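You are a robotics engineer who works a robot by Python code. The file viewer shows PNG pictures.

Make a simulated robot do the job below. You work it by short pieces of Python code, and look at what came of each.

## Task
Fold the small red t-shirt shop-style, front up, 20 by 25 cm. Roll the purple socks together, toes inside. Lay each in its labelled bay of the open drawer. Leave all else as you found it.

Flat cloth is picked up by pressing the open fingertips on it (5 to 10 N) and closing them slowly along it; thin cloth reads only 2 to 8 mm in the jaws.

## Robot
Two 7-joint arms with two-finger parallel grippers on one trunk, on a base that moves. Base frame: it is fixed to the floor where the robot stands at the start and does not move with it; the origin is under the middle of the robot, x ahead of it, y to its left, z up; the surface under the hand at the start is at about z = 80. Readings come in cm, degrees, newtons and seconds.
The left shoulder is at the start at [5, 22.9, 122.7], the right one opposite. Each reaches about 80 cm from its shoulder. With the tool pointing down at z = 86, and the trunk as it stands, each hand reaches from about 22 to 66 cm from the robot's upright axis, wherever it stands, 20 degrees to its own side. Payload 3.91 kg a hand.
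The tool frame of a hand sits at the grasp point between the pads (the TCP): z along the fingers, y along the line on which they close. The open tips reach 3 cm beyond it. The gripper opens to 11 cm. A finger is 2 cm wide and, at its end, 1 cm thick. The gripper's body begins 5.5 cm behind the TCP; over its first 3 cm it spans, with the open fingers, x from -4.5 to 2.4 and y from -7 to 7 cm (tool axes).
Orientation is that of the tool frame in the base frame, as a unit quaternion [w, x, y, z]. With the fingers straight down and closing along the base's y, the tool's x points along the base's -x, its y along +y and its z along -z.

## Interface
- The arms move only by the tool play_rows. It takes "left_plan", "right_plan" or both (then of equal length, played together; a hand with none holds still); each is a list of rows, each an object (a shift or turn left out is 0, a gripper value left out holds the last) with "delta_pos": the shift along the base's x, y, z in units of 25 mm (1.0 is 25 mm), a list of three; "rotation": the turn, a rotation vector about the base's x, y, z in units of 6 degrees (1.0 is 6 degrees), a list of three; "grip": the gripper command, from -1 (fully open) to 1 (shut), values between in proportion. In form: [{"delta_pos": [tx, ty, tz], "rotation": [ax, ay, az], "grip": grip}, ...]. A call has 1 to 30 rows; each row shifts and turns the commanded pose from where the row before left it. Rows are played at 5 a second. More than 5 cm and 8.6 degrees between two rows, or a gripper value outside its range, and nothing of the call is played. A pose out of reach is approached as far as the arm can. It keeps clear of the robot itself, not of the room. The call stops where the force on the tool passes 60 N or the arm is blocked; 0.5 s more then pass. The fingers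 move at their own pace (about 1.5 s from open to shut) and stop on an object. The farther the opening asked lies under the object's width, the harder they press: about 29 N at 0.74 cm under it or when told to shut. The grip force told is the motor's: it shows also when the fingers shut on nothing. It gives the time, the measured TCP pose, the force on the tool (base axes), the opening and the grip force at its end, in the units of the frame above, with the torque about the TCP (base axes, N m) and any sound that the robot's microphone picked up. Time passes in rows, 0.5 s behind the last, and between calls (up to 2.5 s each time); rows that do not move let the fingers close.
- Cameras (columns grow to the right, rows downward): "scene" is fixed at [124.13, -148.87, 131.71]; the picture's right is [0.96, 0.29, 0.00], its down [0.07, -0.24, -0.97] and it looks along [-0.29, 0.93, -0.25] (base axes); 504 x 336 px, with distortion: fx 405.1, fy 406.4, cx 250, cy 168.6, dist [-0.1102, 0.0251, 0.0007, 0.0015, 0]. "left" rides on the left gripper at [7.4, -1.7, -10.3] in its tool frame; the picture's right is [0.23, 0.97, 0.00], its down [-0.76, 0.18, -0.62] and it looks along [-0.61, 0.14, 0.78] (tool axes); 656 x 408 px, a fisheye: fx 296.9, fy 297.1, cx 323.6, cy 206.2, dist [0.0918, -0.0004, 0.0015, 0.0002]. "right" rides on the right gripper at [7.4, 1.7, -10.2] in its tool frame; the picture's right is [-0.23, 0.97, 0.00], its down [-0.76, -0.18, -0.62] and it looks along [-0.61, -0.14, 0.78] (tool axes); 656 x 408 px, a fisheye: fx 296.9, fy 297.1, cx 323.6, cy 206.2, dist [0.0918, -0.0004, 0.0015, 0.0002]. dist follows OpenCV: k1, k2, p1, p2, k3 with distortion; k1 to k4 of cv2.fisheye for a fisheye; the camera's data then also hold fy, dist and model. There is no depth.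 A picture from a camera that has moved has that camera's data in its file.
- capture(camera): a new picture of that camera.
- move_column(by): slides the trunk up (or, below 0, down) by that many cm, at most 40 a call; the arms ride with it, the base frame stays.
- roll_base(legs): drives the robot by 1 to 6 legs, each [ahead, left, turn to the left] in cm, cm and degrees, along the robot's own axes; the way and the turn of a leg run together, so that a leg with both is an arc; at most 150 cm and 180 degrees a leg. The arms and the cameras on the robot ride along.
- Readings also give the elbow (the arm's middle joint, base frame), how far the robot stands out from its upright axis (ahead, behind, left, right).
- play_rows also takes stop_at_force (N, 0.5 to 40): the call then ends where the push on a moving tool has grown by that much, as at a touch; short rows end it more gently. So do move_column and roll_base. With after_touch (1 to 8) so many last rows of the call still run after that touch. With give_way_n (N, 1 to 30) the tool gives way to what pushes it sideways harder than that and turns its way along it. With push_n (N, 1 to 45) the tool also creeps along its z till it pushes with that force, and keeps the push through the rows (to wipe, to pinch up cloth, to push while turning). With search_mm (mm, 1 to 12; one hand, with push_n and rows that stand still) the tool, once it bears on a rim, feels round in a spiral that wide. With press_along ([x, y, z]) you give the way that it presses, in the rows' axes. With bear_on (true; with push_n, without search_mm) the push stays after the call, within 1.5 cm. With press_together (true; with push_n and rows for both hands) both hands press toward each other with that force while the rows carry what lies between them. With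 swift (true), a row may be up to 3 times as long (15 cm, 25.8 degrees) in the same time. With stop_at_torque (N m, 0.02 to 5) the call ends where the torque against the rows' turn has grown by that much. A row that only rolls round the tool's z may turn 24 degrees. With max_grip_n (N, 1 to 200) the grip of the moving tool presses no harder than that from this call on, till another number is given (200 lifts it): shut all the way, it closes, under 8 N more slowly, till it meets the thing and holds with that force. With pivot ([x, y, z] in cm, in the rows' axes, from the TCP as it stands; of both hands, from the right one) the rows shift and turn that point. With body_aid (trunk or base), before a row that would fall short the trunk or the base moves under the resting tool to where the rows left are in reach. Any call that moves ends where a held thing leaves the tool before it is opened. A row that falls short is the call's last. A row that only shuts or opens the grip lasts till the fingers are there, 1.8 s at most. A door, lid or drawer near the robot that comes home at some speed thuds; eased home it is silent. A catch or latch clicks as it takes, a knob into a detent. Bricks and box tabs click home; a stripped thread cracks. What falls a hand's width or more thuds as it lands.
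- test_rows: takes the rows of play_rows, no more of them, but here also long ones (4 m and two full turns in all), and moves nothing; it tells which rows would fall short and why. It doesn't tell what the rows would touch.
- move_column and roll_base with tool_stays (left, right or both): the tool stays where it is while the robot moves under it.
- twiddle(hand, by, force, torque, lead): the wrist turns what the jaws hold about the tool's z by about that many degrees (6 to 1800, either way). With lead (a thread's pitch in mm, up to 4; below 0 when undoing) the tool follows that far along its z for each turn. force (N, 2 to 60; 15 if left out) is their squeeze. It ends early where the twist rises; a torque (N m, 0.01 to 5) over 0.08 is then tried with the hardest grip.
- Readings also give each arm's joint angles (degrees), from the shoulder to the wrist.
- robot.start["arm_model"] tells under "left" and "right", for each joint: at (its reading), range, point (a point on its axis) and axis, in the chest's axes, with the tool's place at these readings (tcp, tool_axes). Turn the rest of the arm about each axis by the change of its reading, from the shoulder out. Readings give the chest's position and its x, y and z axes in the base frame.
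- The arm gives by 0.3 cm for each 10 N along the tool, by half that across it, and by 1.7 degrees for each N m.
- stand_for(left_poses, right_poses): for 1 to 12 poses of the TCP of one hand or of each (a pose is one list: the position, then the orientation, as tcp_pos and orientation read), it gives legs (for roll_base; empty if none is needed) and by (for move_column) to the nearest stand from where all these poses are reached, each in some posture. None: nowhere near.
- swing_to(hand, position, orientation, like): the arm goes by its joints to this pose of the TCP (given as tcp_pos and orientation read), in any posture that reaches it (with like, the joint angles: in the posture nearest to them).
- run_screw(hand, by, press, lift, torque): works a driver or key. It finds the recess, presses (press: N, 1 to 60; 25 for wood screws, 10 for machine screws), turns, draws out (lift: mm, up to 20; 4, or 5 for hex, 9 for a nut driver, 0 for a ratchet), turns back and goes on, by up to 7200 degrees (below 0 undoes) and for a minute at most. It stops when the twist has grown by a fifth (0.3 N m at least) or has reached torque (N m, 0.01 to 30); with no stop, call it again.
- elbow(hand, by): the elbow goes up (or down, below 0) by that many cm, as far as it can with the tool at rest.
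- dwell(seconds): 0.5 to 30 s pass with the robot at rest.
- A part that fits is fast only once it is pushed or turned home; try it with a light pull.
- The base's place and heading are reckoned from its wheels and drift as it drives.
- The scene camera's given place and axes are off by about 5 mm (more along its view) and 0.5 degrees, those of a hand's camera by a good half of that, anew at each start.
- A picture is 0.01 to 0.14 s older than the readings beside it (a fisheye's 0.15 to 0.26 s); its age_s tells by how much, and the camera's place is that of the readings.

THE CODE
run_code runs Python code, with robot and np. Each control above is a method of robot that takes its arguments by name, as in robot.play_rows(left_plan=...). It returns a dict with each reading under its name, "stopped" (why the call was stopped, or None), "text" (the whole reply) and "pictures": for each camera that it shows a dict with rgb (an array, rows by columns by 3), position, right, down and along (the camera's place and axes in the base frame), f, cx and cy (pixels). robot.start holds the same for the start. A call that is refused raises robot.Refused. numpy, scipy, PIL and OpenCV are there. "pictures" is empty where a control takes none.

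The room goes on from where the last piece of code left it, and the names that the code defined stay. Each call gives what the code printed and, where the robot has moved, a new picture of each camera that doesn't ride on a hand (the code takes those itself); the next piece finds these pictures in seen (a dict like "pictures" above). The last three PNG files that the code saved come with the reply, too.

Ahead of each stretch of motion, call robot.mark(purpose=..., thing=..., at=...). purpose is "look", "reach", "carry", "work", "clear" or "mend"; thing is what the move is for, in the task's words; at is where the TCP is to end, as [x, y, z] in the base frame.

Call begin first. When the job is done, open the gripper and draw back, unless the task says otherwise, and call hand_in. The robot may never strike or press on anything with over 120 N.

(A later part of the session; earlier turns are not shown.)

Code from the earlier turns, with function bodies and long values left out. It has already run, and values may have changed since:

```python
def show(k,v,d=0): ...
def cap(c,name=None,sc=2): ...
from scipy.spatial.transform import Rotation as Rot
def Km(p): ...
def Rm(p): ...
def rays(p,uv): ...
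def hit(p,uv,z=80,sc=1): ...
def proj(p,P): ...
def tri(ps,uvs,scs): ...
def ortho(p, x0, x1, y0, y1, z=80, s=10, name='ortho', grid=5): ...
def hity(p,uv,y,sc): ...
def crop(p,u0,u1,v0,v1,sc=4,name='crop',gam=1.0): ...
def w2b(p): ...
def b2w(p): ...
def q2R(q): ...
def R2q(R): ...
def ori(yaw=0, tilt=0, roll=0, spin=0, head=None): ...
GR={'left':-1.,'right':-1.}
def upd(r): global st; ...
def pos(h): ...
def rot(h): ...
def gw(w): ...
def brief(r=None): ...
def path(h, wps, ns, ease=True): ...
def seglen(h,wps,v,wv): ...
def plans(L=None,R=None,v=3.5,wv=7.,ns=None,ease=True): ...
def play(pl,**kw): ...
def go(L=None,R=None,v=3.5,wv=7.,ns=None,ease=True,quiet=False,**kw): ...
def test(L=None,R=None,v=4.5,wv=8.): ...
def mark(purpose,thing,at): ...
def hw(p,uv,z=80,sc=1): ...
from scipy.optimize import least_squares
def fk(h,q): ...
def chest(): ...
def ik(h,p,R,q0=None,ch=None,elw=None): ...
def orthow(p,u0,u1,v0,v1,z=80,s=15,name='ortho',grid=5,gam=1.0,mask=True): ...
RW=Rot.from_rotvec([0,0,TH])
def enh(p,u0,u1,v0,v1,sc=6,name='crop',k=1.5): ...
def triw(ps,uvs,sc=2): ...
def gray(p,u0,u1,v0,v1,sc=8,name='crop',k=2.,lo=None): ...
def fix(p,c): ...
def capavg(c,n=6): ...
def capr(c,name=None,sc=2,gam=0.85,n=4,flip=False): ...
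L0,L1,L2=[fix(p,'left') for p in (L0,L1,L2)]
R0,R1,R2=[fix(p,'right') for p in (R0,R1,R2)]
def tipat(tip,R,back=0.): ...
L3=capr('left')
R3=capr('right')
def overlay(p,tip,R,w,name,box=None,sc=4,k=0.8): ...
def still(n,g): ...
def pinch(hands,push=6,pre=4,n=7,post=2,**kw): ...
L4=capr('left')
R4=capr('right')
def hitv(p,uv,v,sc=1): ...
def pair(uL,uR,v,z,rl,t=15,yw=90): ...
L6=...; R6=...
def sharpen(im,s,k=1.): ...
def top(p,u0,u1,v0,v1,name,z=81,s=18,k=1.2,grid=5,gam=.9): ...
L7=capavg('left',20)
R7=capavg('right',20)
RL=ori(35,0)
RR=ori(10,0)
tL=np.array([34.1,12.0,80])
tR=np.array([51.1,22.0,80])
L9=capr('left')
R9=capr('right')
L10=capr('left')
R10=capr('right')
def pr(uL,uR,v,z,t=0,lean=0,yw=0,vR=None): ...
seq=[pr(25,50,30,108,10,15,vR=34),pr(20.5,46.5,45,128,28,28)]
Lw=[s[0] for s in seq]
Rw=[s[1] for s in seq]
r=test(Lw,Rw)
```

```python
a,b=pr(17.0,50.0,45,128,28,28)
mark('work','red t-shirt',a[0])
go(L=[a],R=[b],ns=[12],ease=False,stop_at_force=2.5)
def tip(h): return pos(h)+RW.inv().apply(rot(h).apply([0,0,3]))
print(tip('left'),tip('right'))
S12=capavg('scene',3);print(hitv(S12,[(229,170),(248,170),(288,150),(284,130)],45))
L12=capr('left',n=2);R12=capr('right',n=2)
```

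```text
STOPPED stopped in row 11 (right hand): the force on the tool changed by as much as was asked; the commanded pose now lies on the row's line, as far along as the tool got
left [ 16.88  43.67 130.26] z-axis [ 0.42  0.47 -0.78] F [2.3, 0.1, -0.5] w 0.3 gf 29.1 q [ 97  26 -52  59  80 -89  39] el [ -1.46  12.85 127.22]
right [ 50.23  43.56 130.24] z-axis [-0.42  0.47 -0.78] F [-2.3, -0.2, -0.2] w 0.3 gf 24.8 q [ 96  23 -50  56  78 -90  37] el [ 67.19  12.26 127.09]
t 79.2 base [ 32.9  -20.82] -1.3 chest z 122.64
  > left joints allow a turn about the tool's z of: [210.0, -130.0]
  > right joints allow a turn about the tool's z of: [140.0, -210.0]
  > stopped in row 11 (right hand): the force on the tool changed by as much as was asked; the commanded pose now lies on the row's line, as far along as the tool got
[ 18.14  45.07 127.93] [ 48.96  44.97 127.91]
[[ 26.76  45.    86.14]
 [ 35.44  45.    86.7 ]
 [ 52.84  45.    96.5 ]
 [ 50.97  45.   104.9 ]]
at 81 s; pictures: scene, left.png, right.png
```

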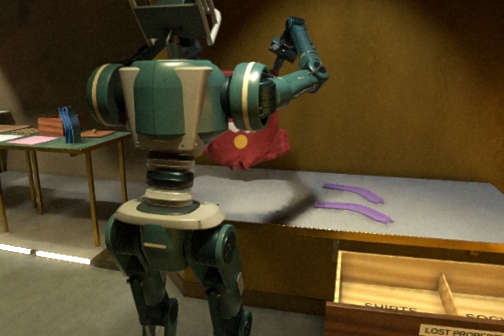

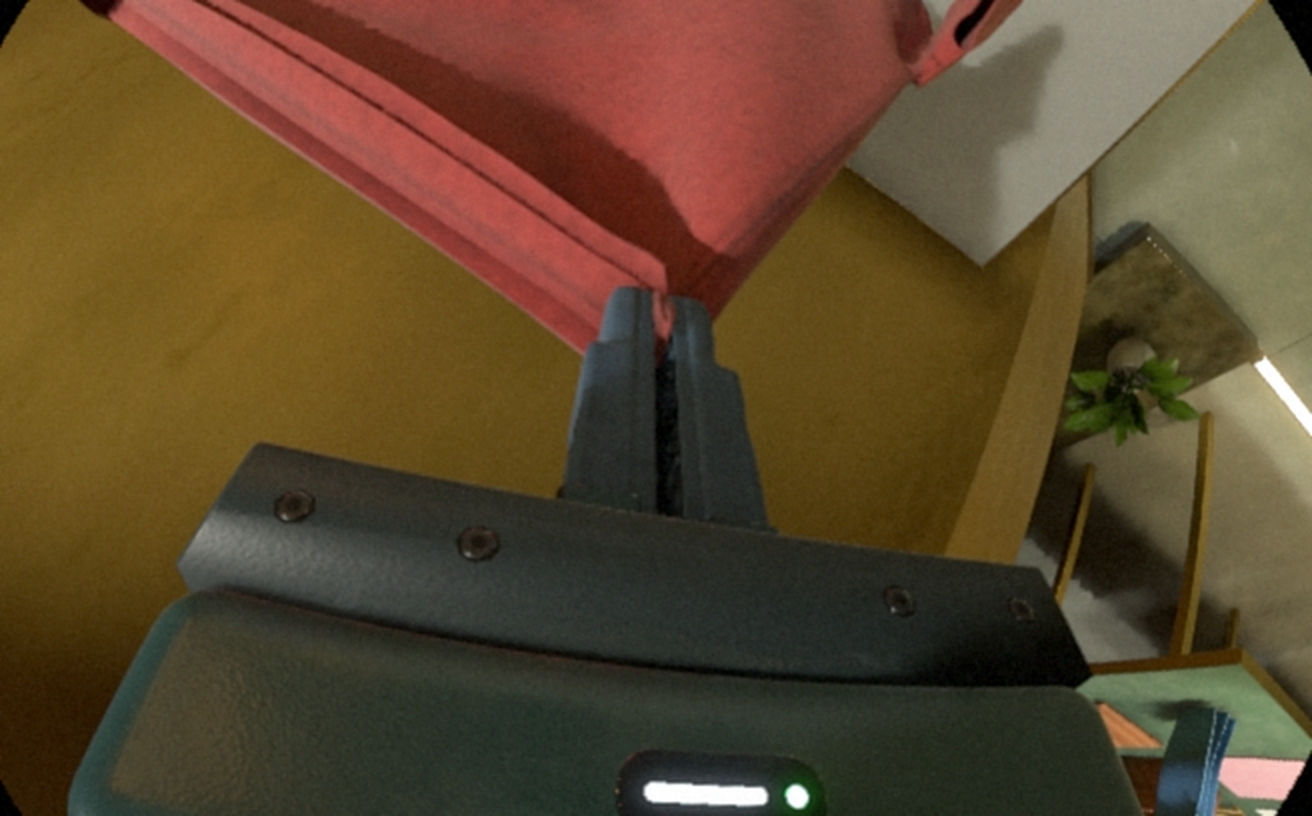

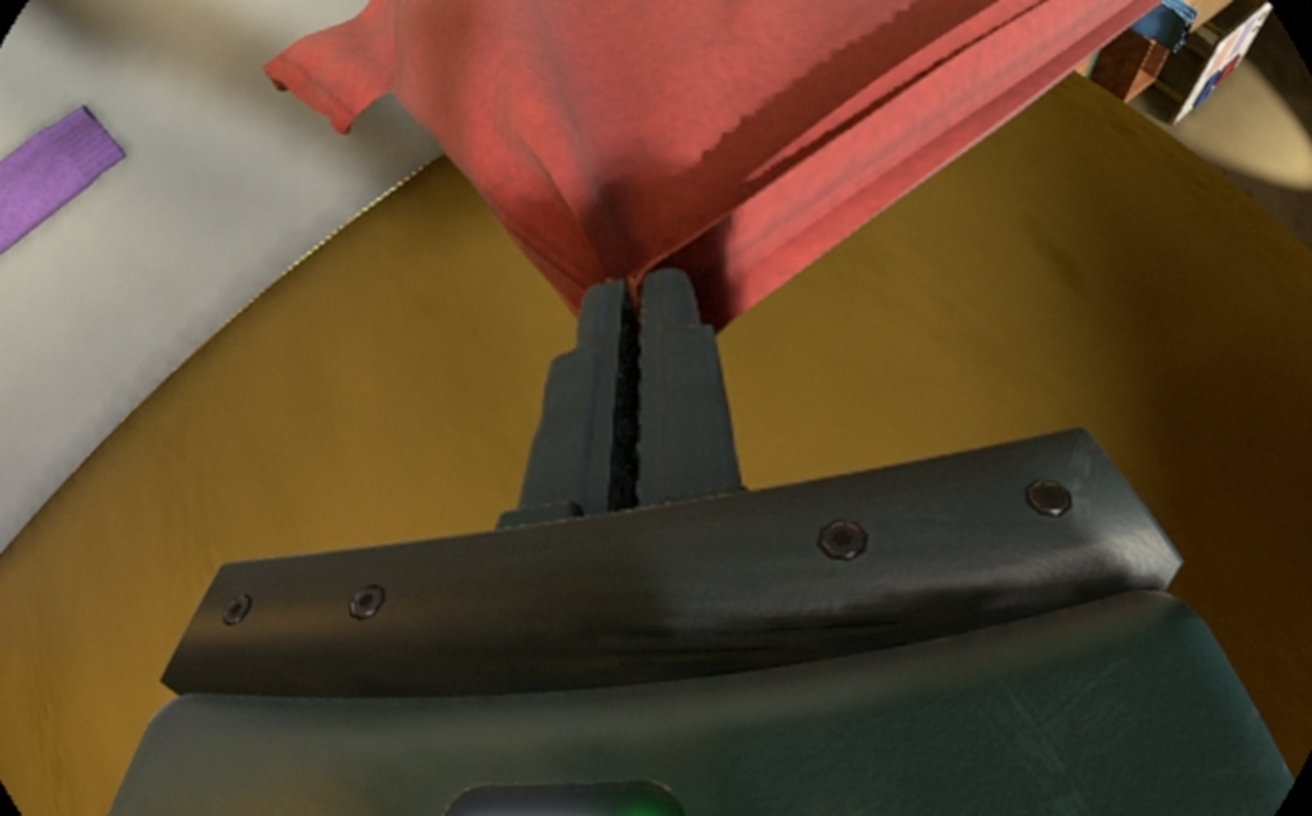

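```python
uL,uR=18.4,48.7
seq=[pr(uL,uR,51,125,36,26),pr(uL,uR,48,119,32,26),pr(uL,uR,40,111,22,24),pr(uL,uR,24,97,8,22),pr(uL,uR,12,86.5,0,20),pr(uL,uR,7.5,83,0,20),pr(uL,uR,6,81.3,0,20)]
Lw=[s[0] for s in seq];Rw=[s[1] for s in seq]
r=test(Lw,Rw)
if 'every row' in r['text']:
    mark('work','red t-shirt',Lw[-1][0])
    go(L=Lw,R=Rw,v=2.8)
    L13=capr('left');R13=capr('right');S13=capavg('scene',3);enh(S13,170,330,140,230,7,'sc',.7)
```

```text
every row is in reach
left [17.33  5.84 84.14] z-axis [ 0.34  0.01 -0.94] F [1.4, 0.0, 0.5] w 0.3 gf 29.0 q [ 31  61 -73 129  54 -61  66] el [-16.    -6.23 108.6 ]
right [49.73  5.94 84.16] z-axis [-0.33 -0.   -0.94] F [-0.2, -0.2, -0.7] w 0.3 gf 24.7 q [ 30  60 -70 128  56 -63  62] el [ 82.07  -7.83 108.27]
t 86.8 base [ 32.9  -20.82] -1.3 chest z 122.64
  > left joints allow a turn about the tool's z of: [270.0, -160.0]
  > right joints allow a turn about the tool's z of: [160.0, -260.0]
at 87 s; pictures: scene, left.png, right.png, sc.png
```

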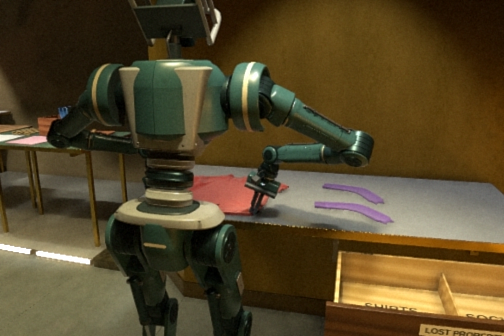

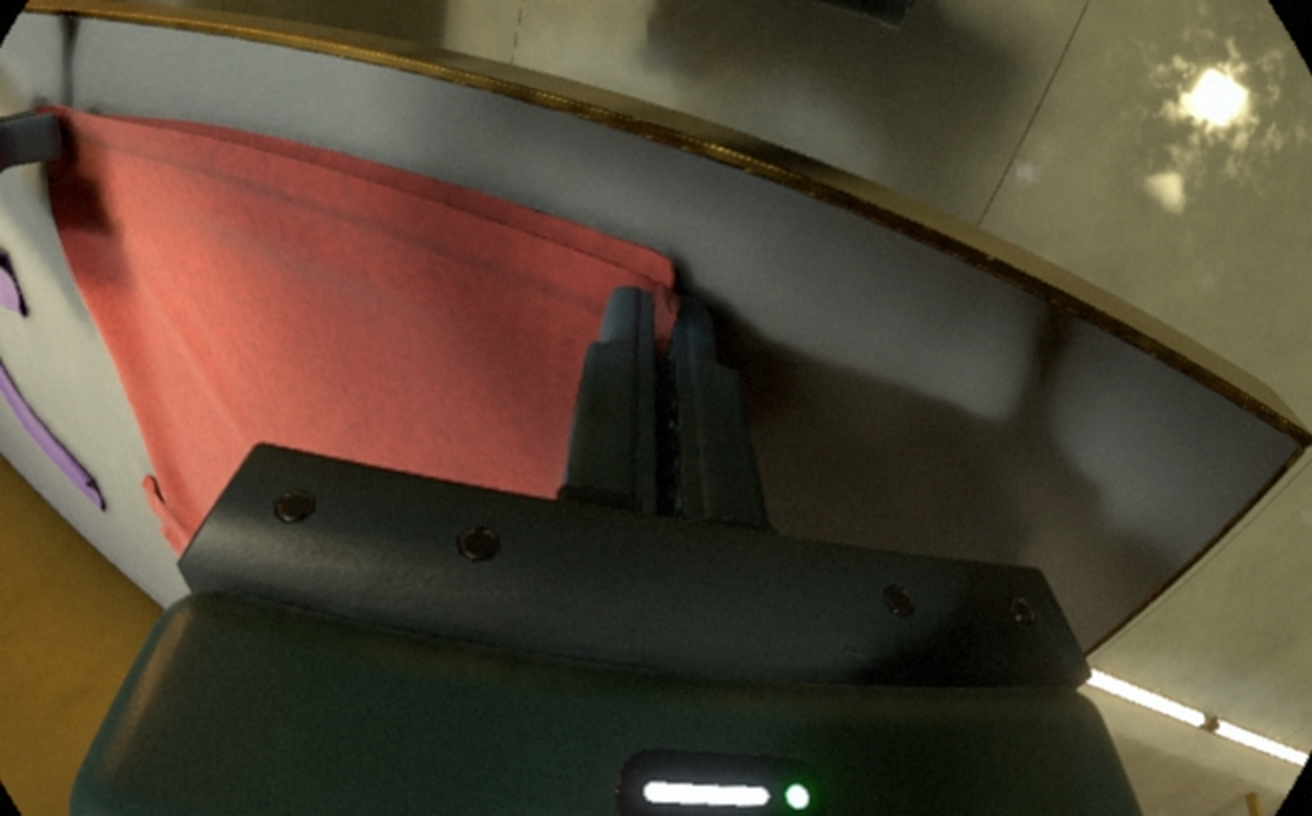

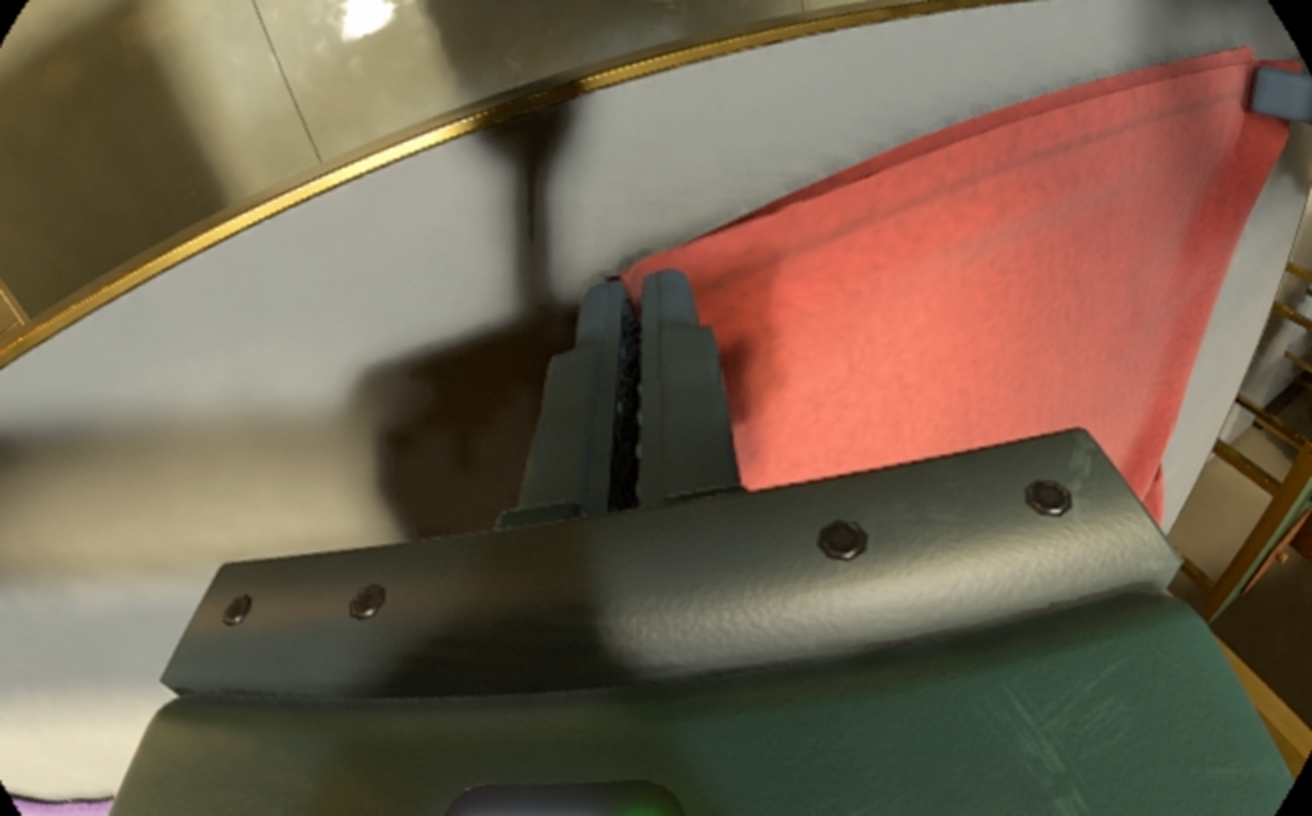

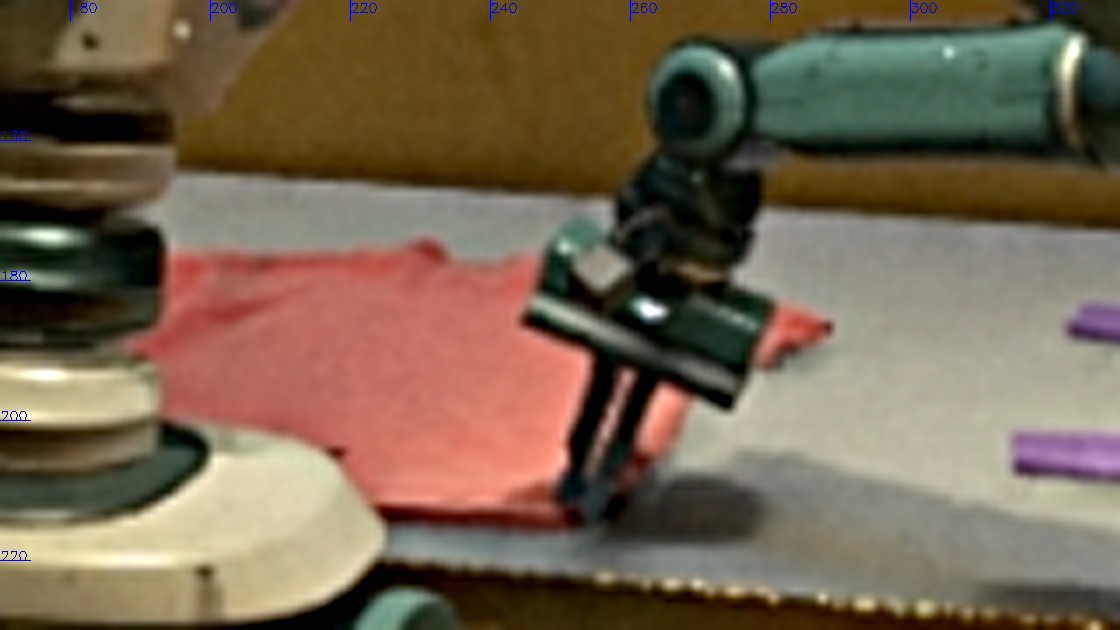

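```python
top(L13,10,62,-2,50,'a',z=80.6,s=18);top(R13,4,56,-2,50,'b',z=80.6,s=18)
q=dict(S13);q['position']=np.array(S13['position'])+RW.apply([2.4,-2.4,0]);top(q,0,70,-2,60,'c',z=80.6,s=12,k=.5);
```

```text
at 87 s; pictures: a.png, b.png, c.png
```

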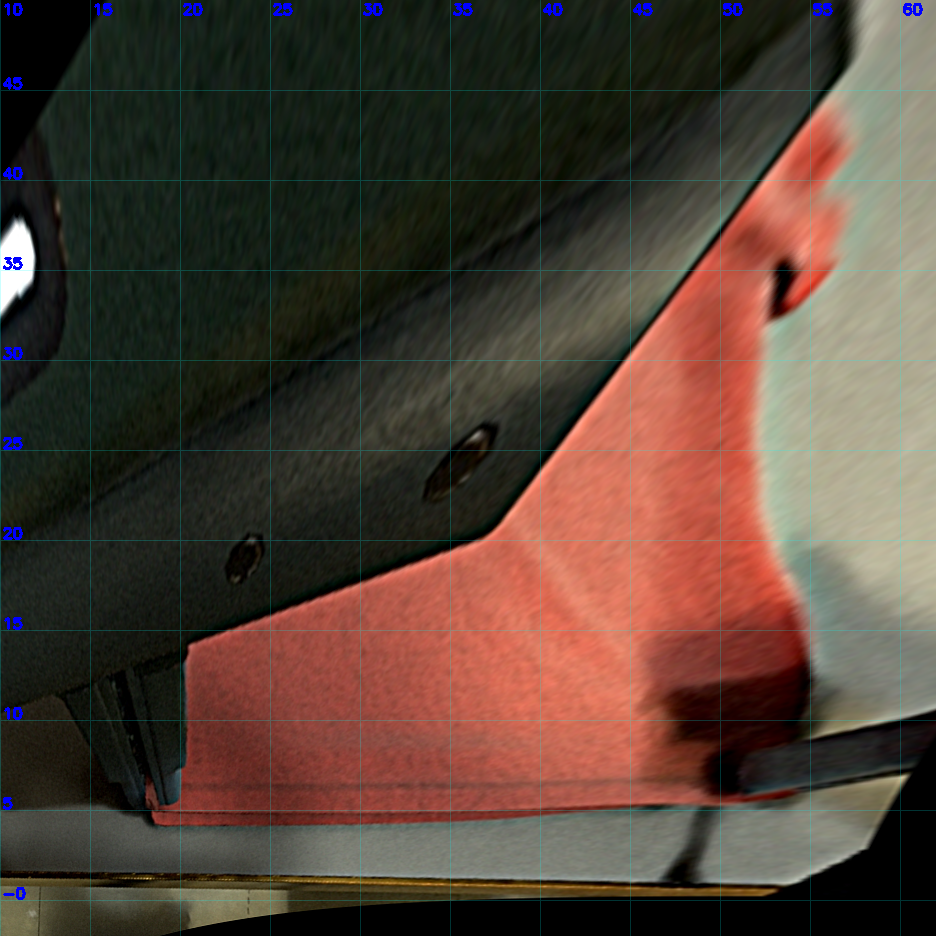

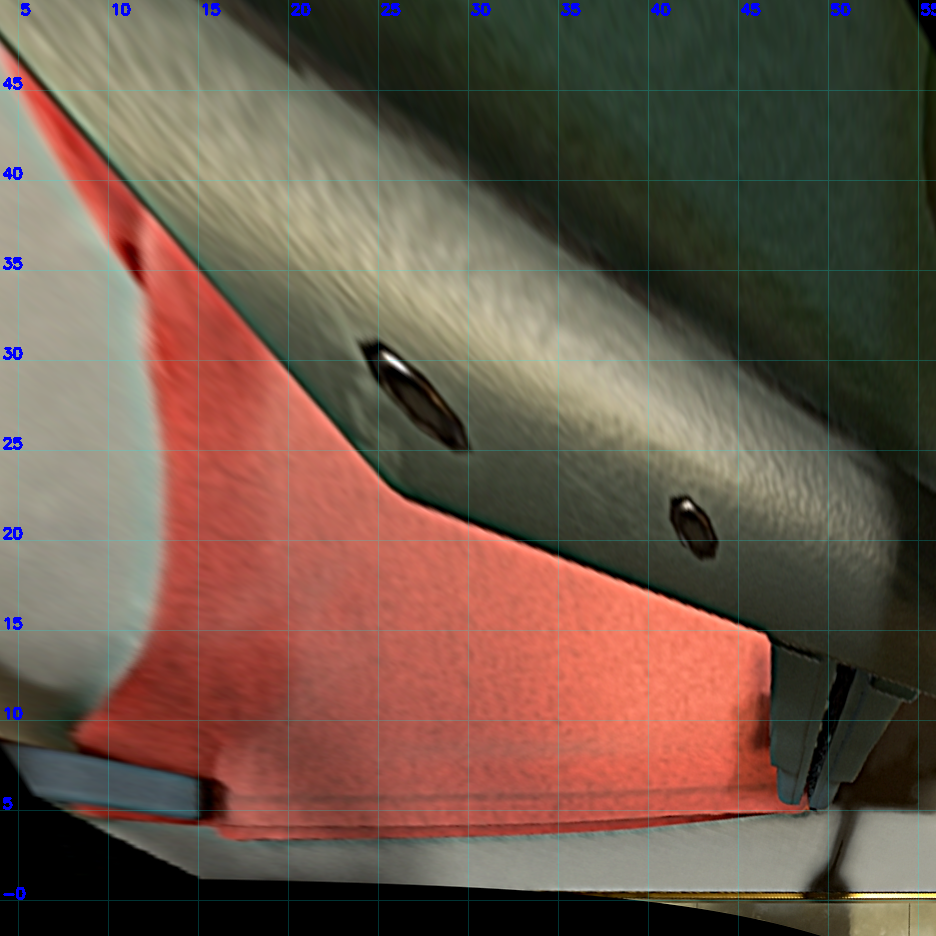

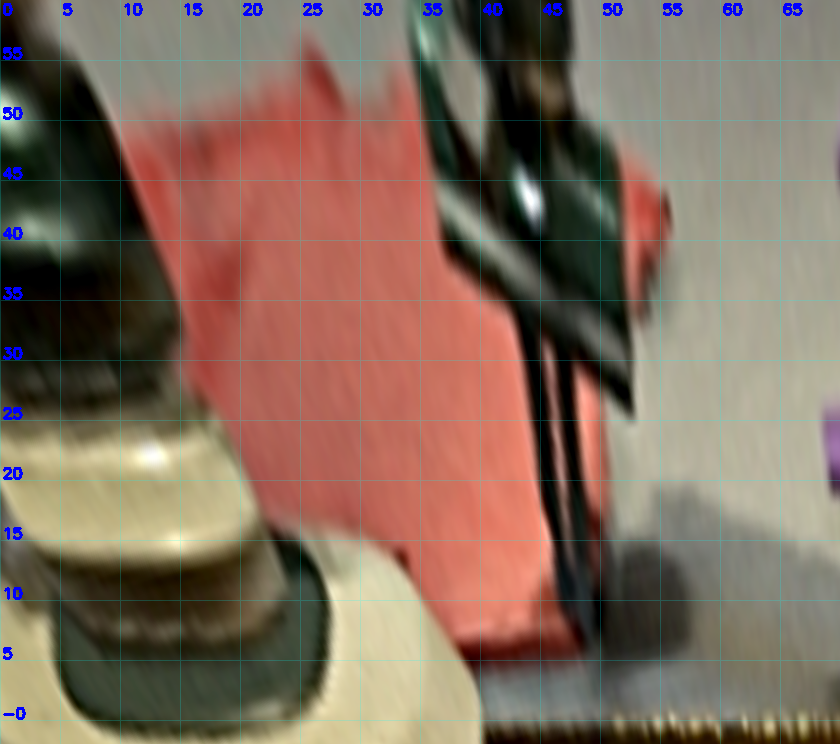

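```python
def TP(u,v,z,R,g=None): return (tipat([u,v,z],R),R,g)
Lw=[TP(19.2,6,84,ori(0,0,-18)),TP(21.5,6.2,86,ori(0,0,-10)),TP(24.5,6.3,86.1,ori(0,0,0)),TP(27.2,6.5,84.2,ori(0,0,10)),TP(28.0,6.5,81.6,ori(0,0,15))]
r=test(Lw)
if 'every row' in r['text']:
    mark('work','red t-shirt left side',Lw[-1][0])
    go(L=Lw,v=1.6,wv=5)
    L14=capr('left');R14=capr('right')
```

```text
every row is in reach
left [28.75  6.5  84.57] z-axis [-0.26  0.   -0.96] F [0.5, -0.9, 0.3] w 0.27 gf 28.4 q [  58   16  -99  111   57 -101  100] el [  4.09  10.05 106.08]
right [49.75  5.98 84.18] z-axis [-0.33 -0.   -0.94] F [0.9, 0.0, -0.7] w 0.3 gf 25.4 q [ 30  60 -70 128  57 -63  62] el [ 82.07  -7.83 108.27]
t 89.7 base [ 32.9  -20.83] -1.3 chest z 122.61
  > left joints allow a turn about the tool's z of: [280.0, -80.0]
at 90 s; pictures: scene, left.png, right.png
```

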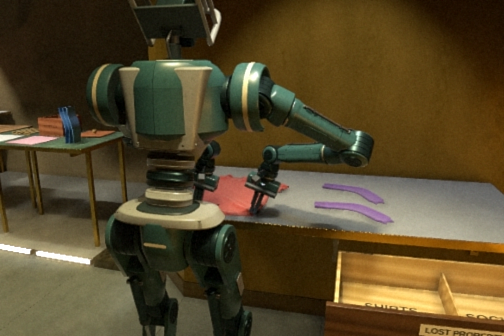

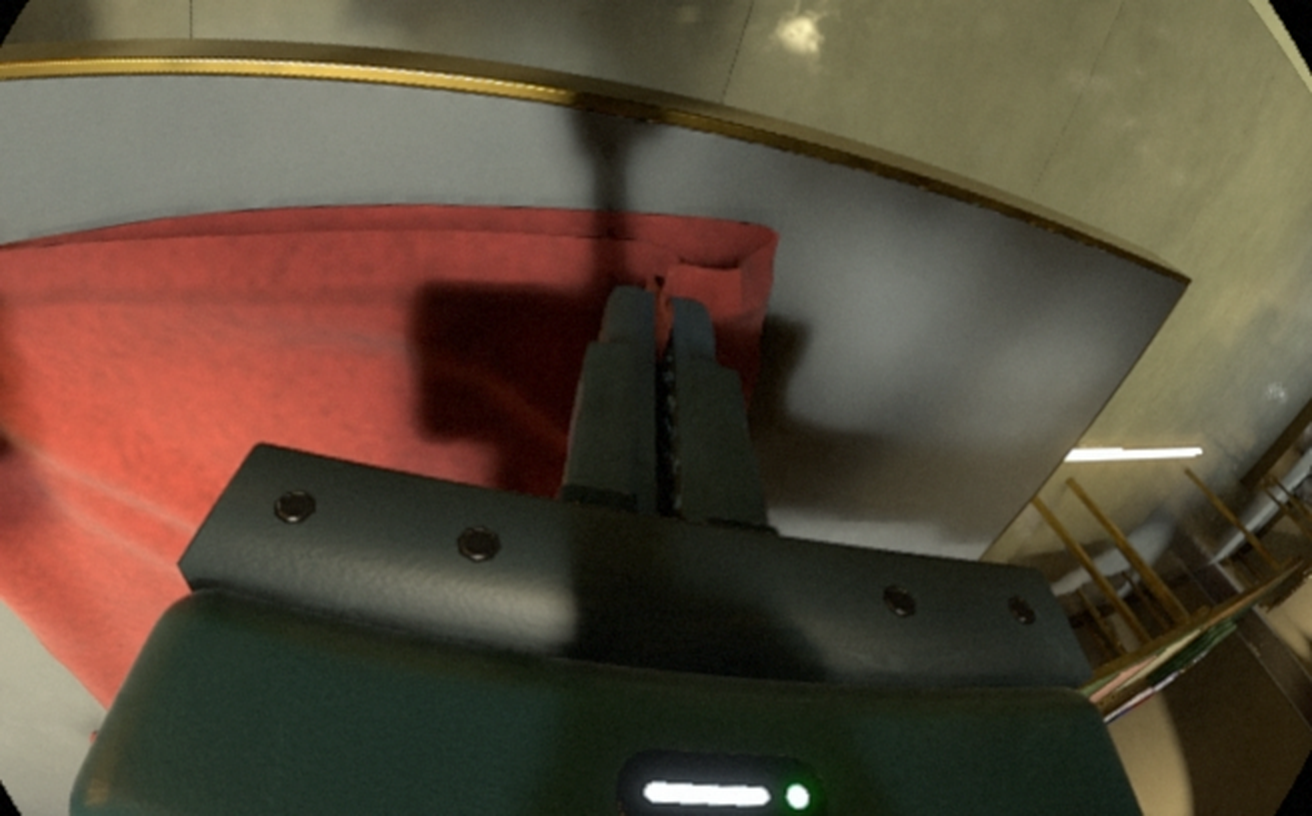

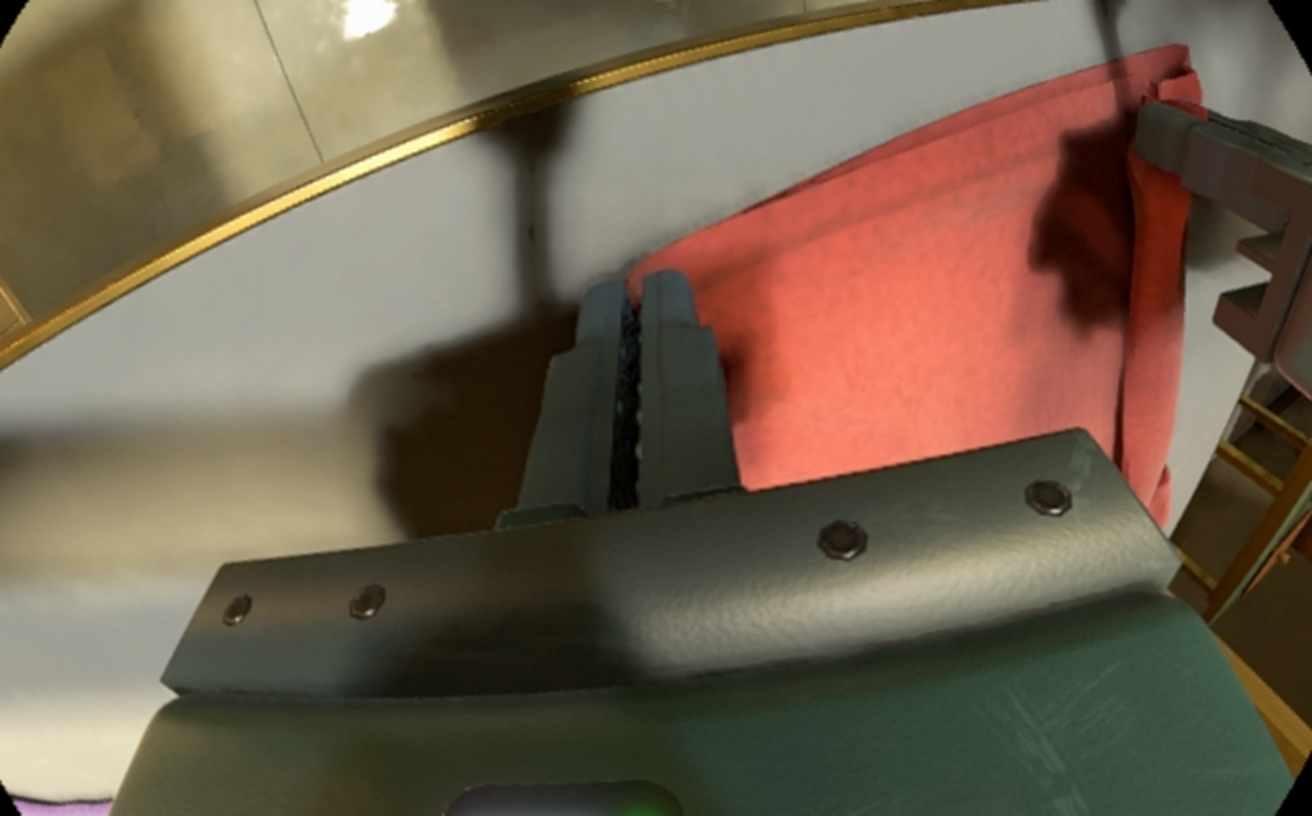

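```python
top(L14,15,45,-2,20,'a',z=80.7,s=36,grid=1,gam=.7);print(triw([L14,R14],[(776,234),(1188,46)]),triw([L14,R14],[(742,268),(1198,74)]))
```

```text
(array([25.74,  3.  , 81.93]), [array([  2., -19.]), array([ 2., 11.])]) (array([26.94,  3.64, 83.03]), [array([  1., -16.]), array([2., 9.])])
at 90 s; pictures: a.png
```

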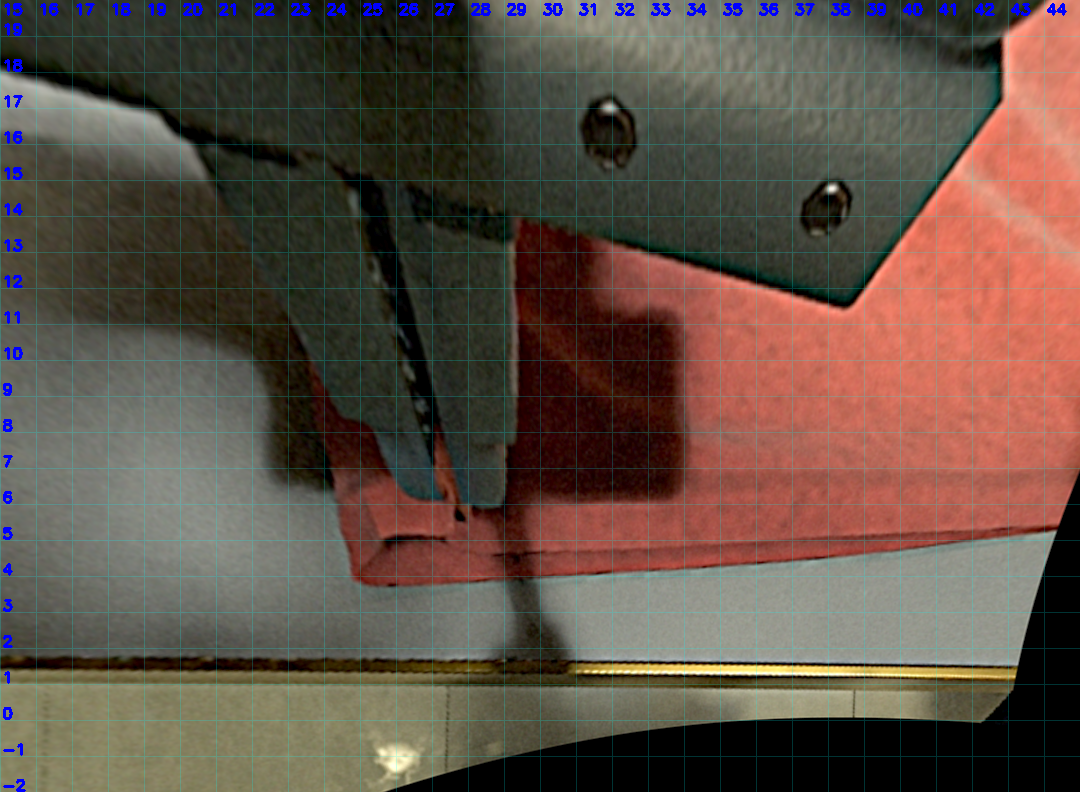

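```python
def raw(p):
    q=dict(p);q['cx']=323.6;q['cy']=206.2
    if 'orig' in p: q.update(p['orig'])
    return q
obs=[(L3,dict(b=[(1310,328),(1160,460),(1034,564)],f=[(2,303),(160,578)])),
(R3,dict(f=[(1131,2),(1185,190),(1218,400),(1220,462)],l=[(1220,462),(1155,500)],b=[(2,489),(197,595)])),
(L4,dict(b=[(1310,486),(1083,635)])),(R4,dict(b=[(2,605),(163,678)],f=[(1281,551)],l=[(1281,551)])),
(L6,dict(b=[(1194,2),(1000,265),(779,527)])),(R6,dict(b=[(138,2),(320,262),(512,496)])),
(L7,dict(f=[(244,2),(268,200),(303,335)],b=[(1200,145),(960,428)])),
(R7,dict(b=[(25,22),(180,230),(328,403),(428,507)],l=[(428,507),(700,467),(935,430)],f=[(1066,30),(1012,300)])),
(L9,dict(f=[(952,2),(1070,260),(1140,480),(1166,620)],l=[(1166,620),(1092,661)])),
(L10,dict(f=[(970,3),(1110,240),(1207,449)],l=[(1207,449),(1030,564)])),
(L13,dict(f=[(100,18),(500,88),(900,222),(1200,390),(1299,445)],l=[(1299,445),(1090,652)])),
(R13,dict(f=[(10,372),(300,207),(600,90),(900,17)])),
(L14,dict(f=[(10,80),(300,77),(700,123),(1000,208),(1185,283)],l=[(1185,283),(983,557)])),
(L12,dict(b=[(984,266),(850,167)],l=[(984,266),(1090,172),(1255,3)])),(R12,dict(b=[(440,157),(250,300),(3,550)]))]
# sock cuff corners (near sock: far corner A, near corner B)
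sock=[(R9,[(137,428),(42,287)]),(R10,[(248,230),(203,97)]),(R12,[(125,156),(84,106)])]
def corr(p,x):
    q=raw(p);R=Rm(q);q['position']=np.array(q['position'])+x[3:6]@R
    R2=Rot.from_rotvec(np.radians(x[:3])).as_matrix().T@R;q['right'],q['down'],q['along']=R2;return q
FT={'left':[(440,250),(437,315),(864,342),(836,397)],'right':[(422,328),(452,385),(868,232),(868,300)]}
CAMT={'left':([7.4,-1.7,-10.3],[[0.23,0.97,0],[-0.76,0.18,-0.62],[-0.61,0.14,0.78]])}
T0={h:(np.array(robot.start[h+'_tcp_pos']),q2R(robot.start[h+'_orientation'])) for h in ('left','right')}
def res(x,det=False):
    X={'left':x[:6],'right':x[6:12]};u0,v0,v1,ang,z0=x[12:17];out=[];D=[]
    for p,d in obs:
        q=corr(p,X[p['cam']])
        for k,uv in d.items():
            P=hw(q,uv,z0,2);a=np.radians(ang);U=P[:,0]*np.cos(a)+P[:,1]*np.sin(a);V=-P[:,0]*np.sin(a)+P[:,1]*np.cos(a)
            e={'f':V-v0,'b':V-v1,'l':U-u0}[k]
            o=b2w(q['position']);dist=np.linalg.norm(P-o,axis=1);sg=0.2+0.004*dist**2/(o[2]-z0)
            out+=list(e/sg);D.append((p['cam'],k,e.round(1)))
    for p,uv in sock:
        q=corr(p,X[p['cam']]);P=hw(q,uv,z0+.5,2)[:,:2];out+=list(((P-x[17:21].reshape(2,2))/0.4).ravel())
    for h,p in (('left',L0),('right',R0)):
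        T,R=T0[h];pts=[[sx*x[21],sy*(5.5+x[22]),3+x[23]] for sy in (-1,1) for sx in (1,-1)]
        e=(proj(corr(p,X[h]),T+R.apply(pts))+.5)*2-.5-np.array(FT[h]);out+=list(e.ravel()/2);D.append((h,'tips',e.round(0).ravel()))
    out+=list(x[0:3]/.6)+list(x[6:9]/.6)+list(x[3:6]/.4)+list(x[9:12]/.4)+[(z0-80.1)/.2,(x[21]-1)/.1,x[22]/.1,x[23]/.1]
    return D if det else np.array(out)
x0=np.r_[np.zeros(12),0,0,71,0,80.1,69,25,69,19,1,0,0]
s=least_squares(res,x0,loss='soft_l1');print(s.x,s.cost)
for d in res(s.x,True): print(d)
CX={'left':s.x[:6],'right':s.x[6:12]}
```

```text
[ 0.86 -0.4  -0.64 -0.04  0.07 -0.31 -0.31 -1.15  0.14  0.53  0.06  0.38  0.6   1.76 70.99 -0.88 80.06 68.95 24.45 69.38 18.82  0.95  0.18 -0.  ] 171.48824737999794
('left', 'b', array([1. , 0.5, 1.3]))
('left', 'f', array([-0. ,  0.9]))
('right', 'f', array([-0.2, -0.2, -0.5, -0.4]))
('right', 'l', array([1.3, 1.1]))
('right', 'b', array([ 0.2, -0.3]))
('left', 'b', array([1.3, 0.8]))
('right', 'b', array([ 1.3, -0.7]))
('right', 'f', array([-0.1]))
('right', 'l', array([1.]))
('left', 'b', array([1.9, 1.4, 2. ]))
('right', 'b', array([-0.4, -0.1,  0. ]))
('left', 'f', array([-1. , -1.5, -0.9]))
('left', 'b', array([-0.8, -0.6]))
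('right', 'b', array([-0.1, -0.3, -0.2, -0.2]))
('right', 'l', array([-0.2, -0.4, -1.1]))
('right', 'f', array([-0.6, -0.7]))
('left', 'f', array([0.4, 0.5, 0.4, 0.3]))
('left', 'l', array([1.2, 0.7]))
('left', 'f', array([0.3, 0.6, 0.3]))
('left', 'l', array([ 0.6, -0.2]))
('left', 'f', array([ 0.2, -0. , -0.2,  0.1, -0. ]))
('left', 'l', array([ 0.1, -0.2]))
('right', 'f', array([-0.1, -0.3, -0.3, -0.5]))
('left', 'f', array([ 0.6,  0.5,  0.2,  0. , -0.1]))
('left', 'l', array([ 0.5, -0.4]))
('left', 'b', array([-0.4, -0.1]))
('left', 'l', array([-0.4, -0.7, -0.4]))
('right', 'b', array([-0.5, -0.8, -0.4]))
('left', 'tips', array([ 0.,  0., -0.,  0., -0.,  1.,  0.,  1.]))
('right', 'tips', array([ 1., -0.,  0., -1., -2., -2.,  2., -0.]))
at 90 s; pictures: none, as the robot has not moved
```

```python
QQ={id(L3):[68,11,-73,55,70,-82,-43],id(R3):[59,31,-78,108,63,-88,12],id(L4):[65,-2,-72,29,68,-72,-55],id(R4):[52,28,-82,99,55,-80,10],id(L6):[58,21,-67,49,61,-43,-68],id(R6):[59,19,-69,45,65,-42,-72],id(L7):[79,37,-61,90,88,-102,-38],id(R7):[80,36,-62,88,89,-102,-41],id(L9):[51,15,-87,101,52,-90,121],id(R9):[51,39,-76,96,60,-82,44],id(L10):[60,21,-79,111,61,-94,114],id(R10):[59,44,-68,100,72,-90,36],id(L12):[97,26,-52,59,80,-89,39],id(R12):[96,23,-50,56,78,-90,37],id(L13):[31,61,-73,129,54,-61,66],id(R13):[30,60,-70,128,56,-63,62],id(L14):[58,16,-99,111,57,-101,100]}
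def jac(h,q,cpos):
    c,Rc=chest();a,b,_,_=fk(h,q);Jw=[];Jv=[]
    for i in range(7):
        d=np.array(q,float);d[i]+=.1;a2,b2,_,_=fk(h,d);w=Rc.apply((b2*b.inv()).as_rotvec())*10
        Jw.append(w);Jv.append(Rc.apply(a2-a)*10+np.cross(w,cpos-(Rc.apply(a)+c)))
    return np.array(Jw).T,np.array(Jv).T
JJ={id(p):jac(p['cam'],QQ[id(p)],np.array(p['position'])) for p in [o[0] for o in obs]+[o[0] for o in sock]}
def corr2(p,xm,dq):
    q=corr(p,xm);Jw,Jv=JJ[id(p)];R=Rot.from_rotvec(Jw@dq)
    q['position']=q['position']+Jv@dq
    for k in ('right','down','along'): q[k]=R.apply(q[k])
    return q
def res2(x,det=False):
    X={'left':x[:6],'right':x[6:12]};DQ={'left':x[24:31],'right':x[31:38]};u0,v0,v1,ang,z0=x[12:17];out=[];D=[]
    for p,d in obs:
        q=corr2(p,X[p['cam']],DQ[p['cam']])
        for k,uv in d.items():
            P=hw(q,uv,z0,2);a=np.radians(ang);U=P[:,0]*np.cos(a)+P[:,1]*np.sin(a);V=-P[:,0]*np.sin(a)+P[:,1]*np.cos(a)
            e={'f':V-v0,'b':V-v1,'l':U-u0}[k]
            o=b2w(q['position']);dist=np.linalg.norm(P-o,axis=1);sg=0.1+0.003*dist**2/(o[2]-z0)
            out+=list(e/sg);D.append((p['cam'],k,e.round(1)))
    for p,uv in sock:
        q=corr2(p,X[p['cam']],DQ[p['cam']]);P=hw(q,uv,z0+.5,2)[:,:2];out+=list(((P-x[17:21].reshape(2,2))/0.4).ravel())
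    for h,p in (('left',L0),('right',R0)):
        T,R=T0[h];pts=[[sx*x[21],sy*(5.5+x[22]),3+x[23]] for sy in (-1,1) for sx in (1,-1)]
        e=(proj(corr(p,X[h]),T+R.apply(pts))+.5)*2-.5-np.array(FT[h]);out+=list(e.ravel()/2);D.append((h,'tips',e.round(0).ravel()))
    out+=list(x[0:3]/.4)+list(x[6:9]/.4)+list(x[3:6]/.35)+list(x[9:12]/.35)+[(z0-80.1)/.2,(x[21]-1)/.1,x[22]/.1,x[23]/.1]+list(x[24:38]/.35)
    return D if det else np.array(out)
s2=least_squares(res2,np.r_[s.x,np.zeros(14)],loss='soft_l1');print(s2.x,s2.cost)
print(' | '.join('%s %s %s'%(d[0][0],d[1],d[2]) for d in res2(s2.x,True)))
```

```text
[ 0.13  0.41 -0.27 -0.31 -0.11 -0.33  0.11 -0.4   0.08  0.31  0.16  0.37  0.73  0.96 69.84 -0.09 79.98 68.86 24.65 69.33 19.03  0.95  0.19 -0.01
 -0.89 -0.14  0.18  0.22  0.02  0.12  0.09 -0.08 -0.15  0.3  -0.11 -0.22 -0.08  0.14] 157.416112802429
l b [0.4 0.1 1. ] | l f [0.6 0.3] | r f [-0.   0.  -0.1 -0. ] | r l [0.3 0.1] | r b [ 0.1 -0.1] | l b [-0.1 -0. ] | r b [ 0.8 -0.9] | r f [0.3] | r l [-0.6] | l b [-0.2  0.   2.1] | r b [ 0.   0.1 -0.1] | l f [-0.2 -1.  -0.7] | l b [-0.4 -0. ] | r b [0.2 0.  0.2 0.2] | r l [ 0.8  0.1 -1.1] | r f [-0.8 -0.7] | l f [0.  0.2 0.1 0.2] | l l [ 0.2 -0. ] | l f [-0.   0.4  0.2] | l l [ 0.  -0.3] | l f [-0.1 -0.1 -0.2  0.2  0.1] | l l [ 0.1 -0.1] | r f [ 0.1  0.   0.  -0. ] | l f [ 0.1  0.  -0.1 -0.1  0.1] | l l [ 0.2 -0.1] | l b [-0.2 -0.2] | l l [ 0.2 -0.3 -0.1] | r b [ 0.1 -0.4 -0.4] | l tips [-0.  0. -0.  1. -0. -0. -0. -1.] | r tips [ 1. -0. -0. -0. -1. -0.  2.  1.]
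at 90 s; pictures: none, as the robot has not moved
```

```python
CX={'left':s2.x[:6],'right':s2.x[6:12]}
def fix(p,c):
    p=dict(p);p['cam']=c
    if c=='scene':
        p['position']=np.array(p['position'])+RW.apply([2.4,-2.0,0]);return p
    o={k:np.array(p[k]) for k in ('position','right','down','along')};q=corr(p,CX[c]);q['orig']=o;return q
R15=ori(0,0,15)
mark('clear','red t-shirt left side',[20,20,106])
go(L=[TP(28.5,6.5,82.0,R15,gw(2.0))],ns=[3],quiet=True)
go(L=[TP(29,7,87,ori(0,0,10),gw(3)),([19,17,106],ori(-18,8),-1)])
L15=capr('left',n=6);top(L15,2,62,0,56,'a',z=80.8);
```

```text
left [ 19.03  17.04 106.06] z-axis [ 0.05  0.13 -0.99] F [0.6, -0.1, -0.3] w 11.01 gf 0.1 q [ 81  46 -75 126  83 -97  61] el [-10.48   7.42 119.39]
right [49.77  5.98 84.2 ] z-axis [-0.33 -0.   -0.94] F [0.9, -0.2, -0.8] w 0.3 gf 24.7 q [ 30  61 -70 128  57 -63  62] el [ 82.07  -7.83 108.27]
t 93.2 base [ 32.9  -20.83] -1.3 chest z 122.61
  > left joints allow a turn about the tool's z of: [230.0, -110.0]
at 93 s; pictures: scene, left.png, a.png
```

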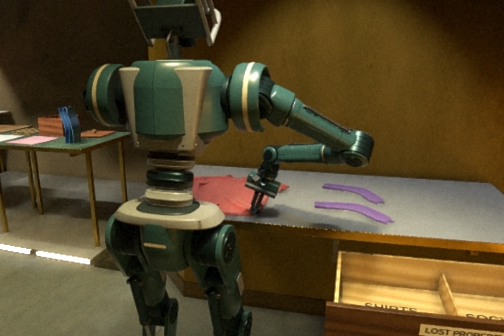

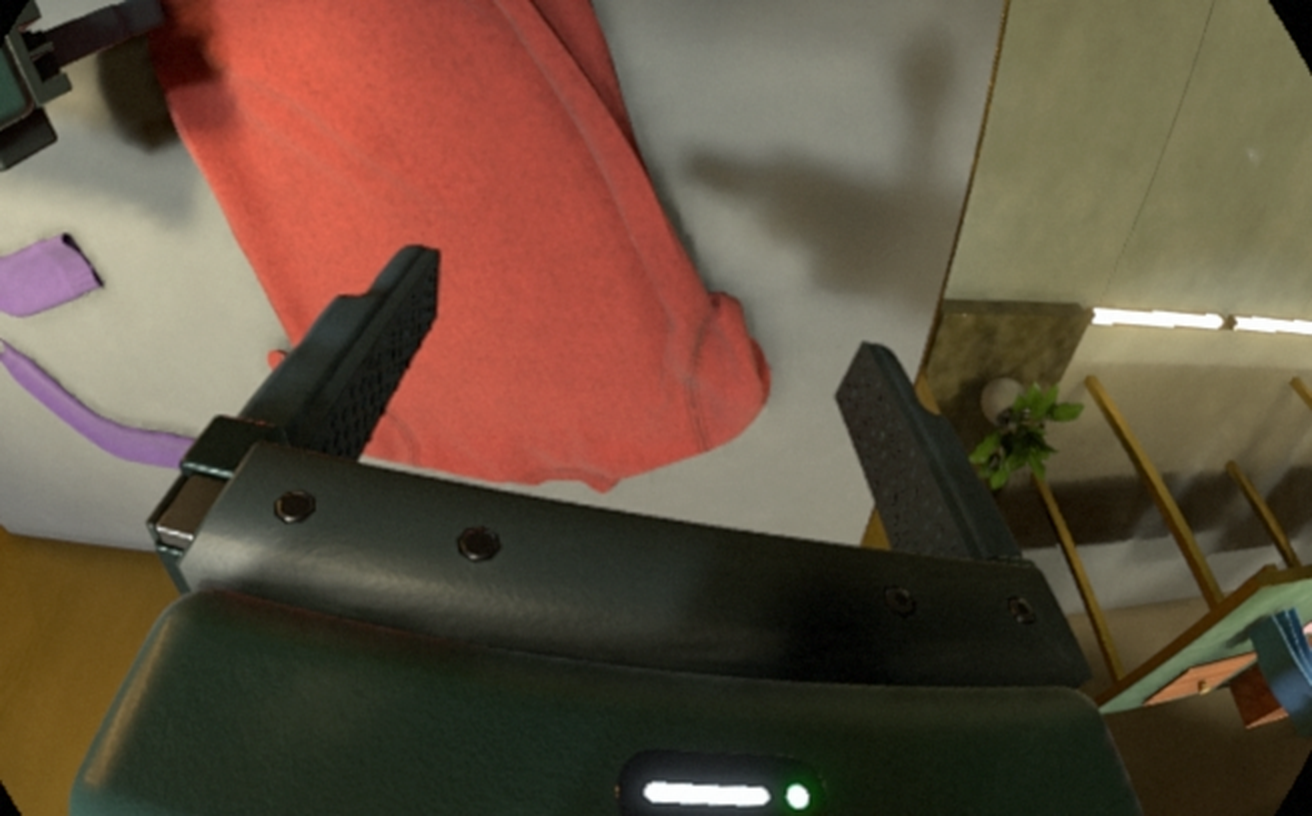

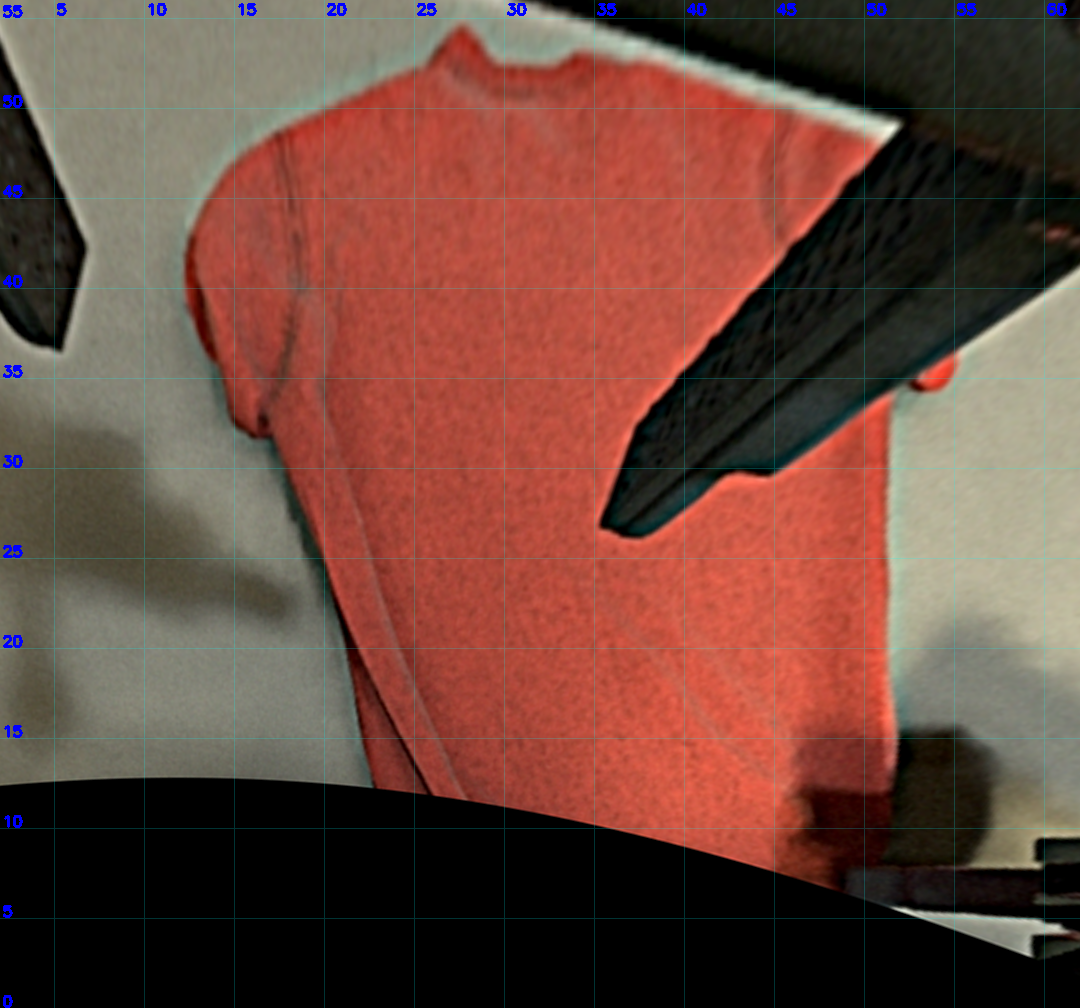

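```python
R16a=capavg('right',3);enh(R16a,470,656,0,270,4,'b',.7)
Rw=[TP(48.0,6,84,ori(0,0,18)),TP(45.8,6.2,85.8,ori(0,0,10)),TP(43.0,6.3,85.9,ori(0,0,0)),TP(40.6,6.5,84.1,ori(0,0,-10)),TP(39.8,6.5,81.6,ori(0,0,-15))]
mark('work','red t-shirt right side',Rw[-1][0])
go(R=Rw,v=1.6,wv=5,quiet=True)
R16=capavg('right',3);top(R16,22,52,-2,20,'a',z=80.9,s=30,grid=1,gam=.7);
brief()
```

```text
left [ 19.03  17.03 106.03] z-axis [ 0.04  0.13 -0.99] F [0.4, 0.0, -0.3] w 11.01 gf 0.0 q [ 81  46 -76 126  83 -96  61] el [-10.56   7.51 119.7 ]
right [39.01  6.46 84.48] z-axis [ 0.26  0.   -0.97] F [0.5, -0.5, -1.5] w 0.3 gf 24.7 q [  54   18  -95  113   53 -104   95] el [ 64.05   7.62 104.69]
t 95.9 base [ 32.9  -20.83] -1.3 chest z 122.61
at 96 s; pictures: scene, b.png, a.png
```

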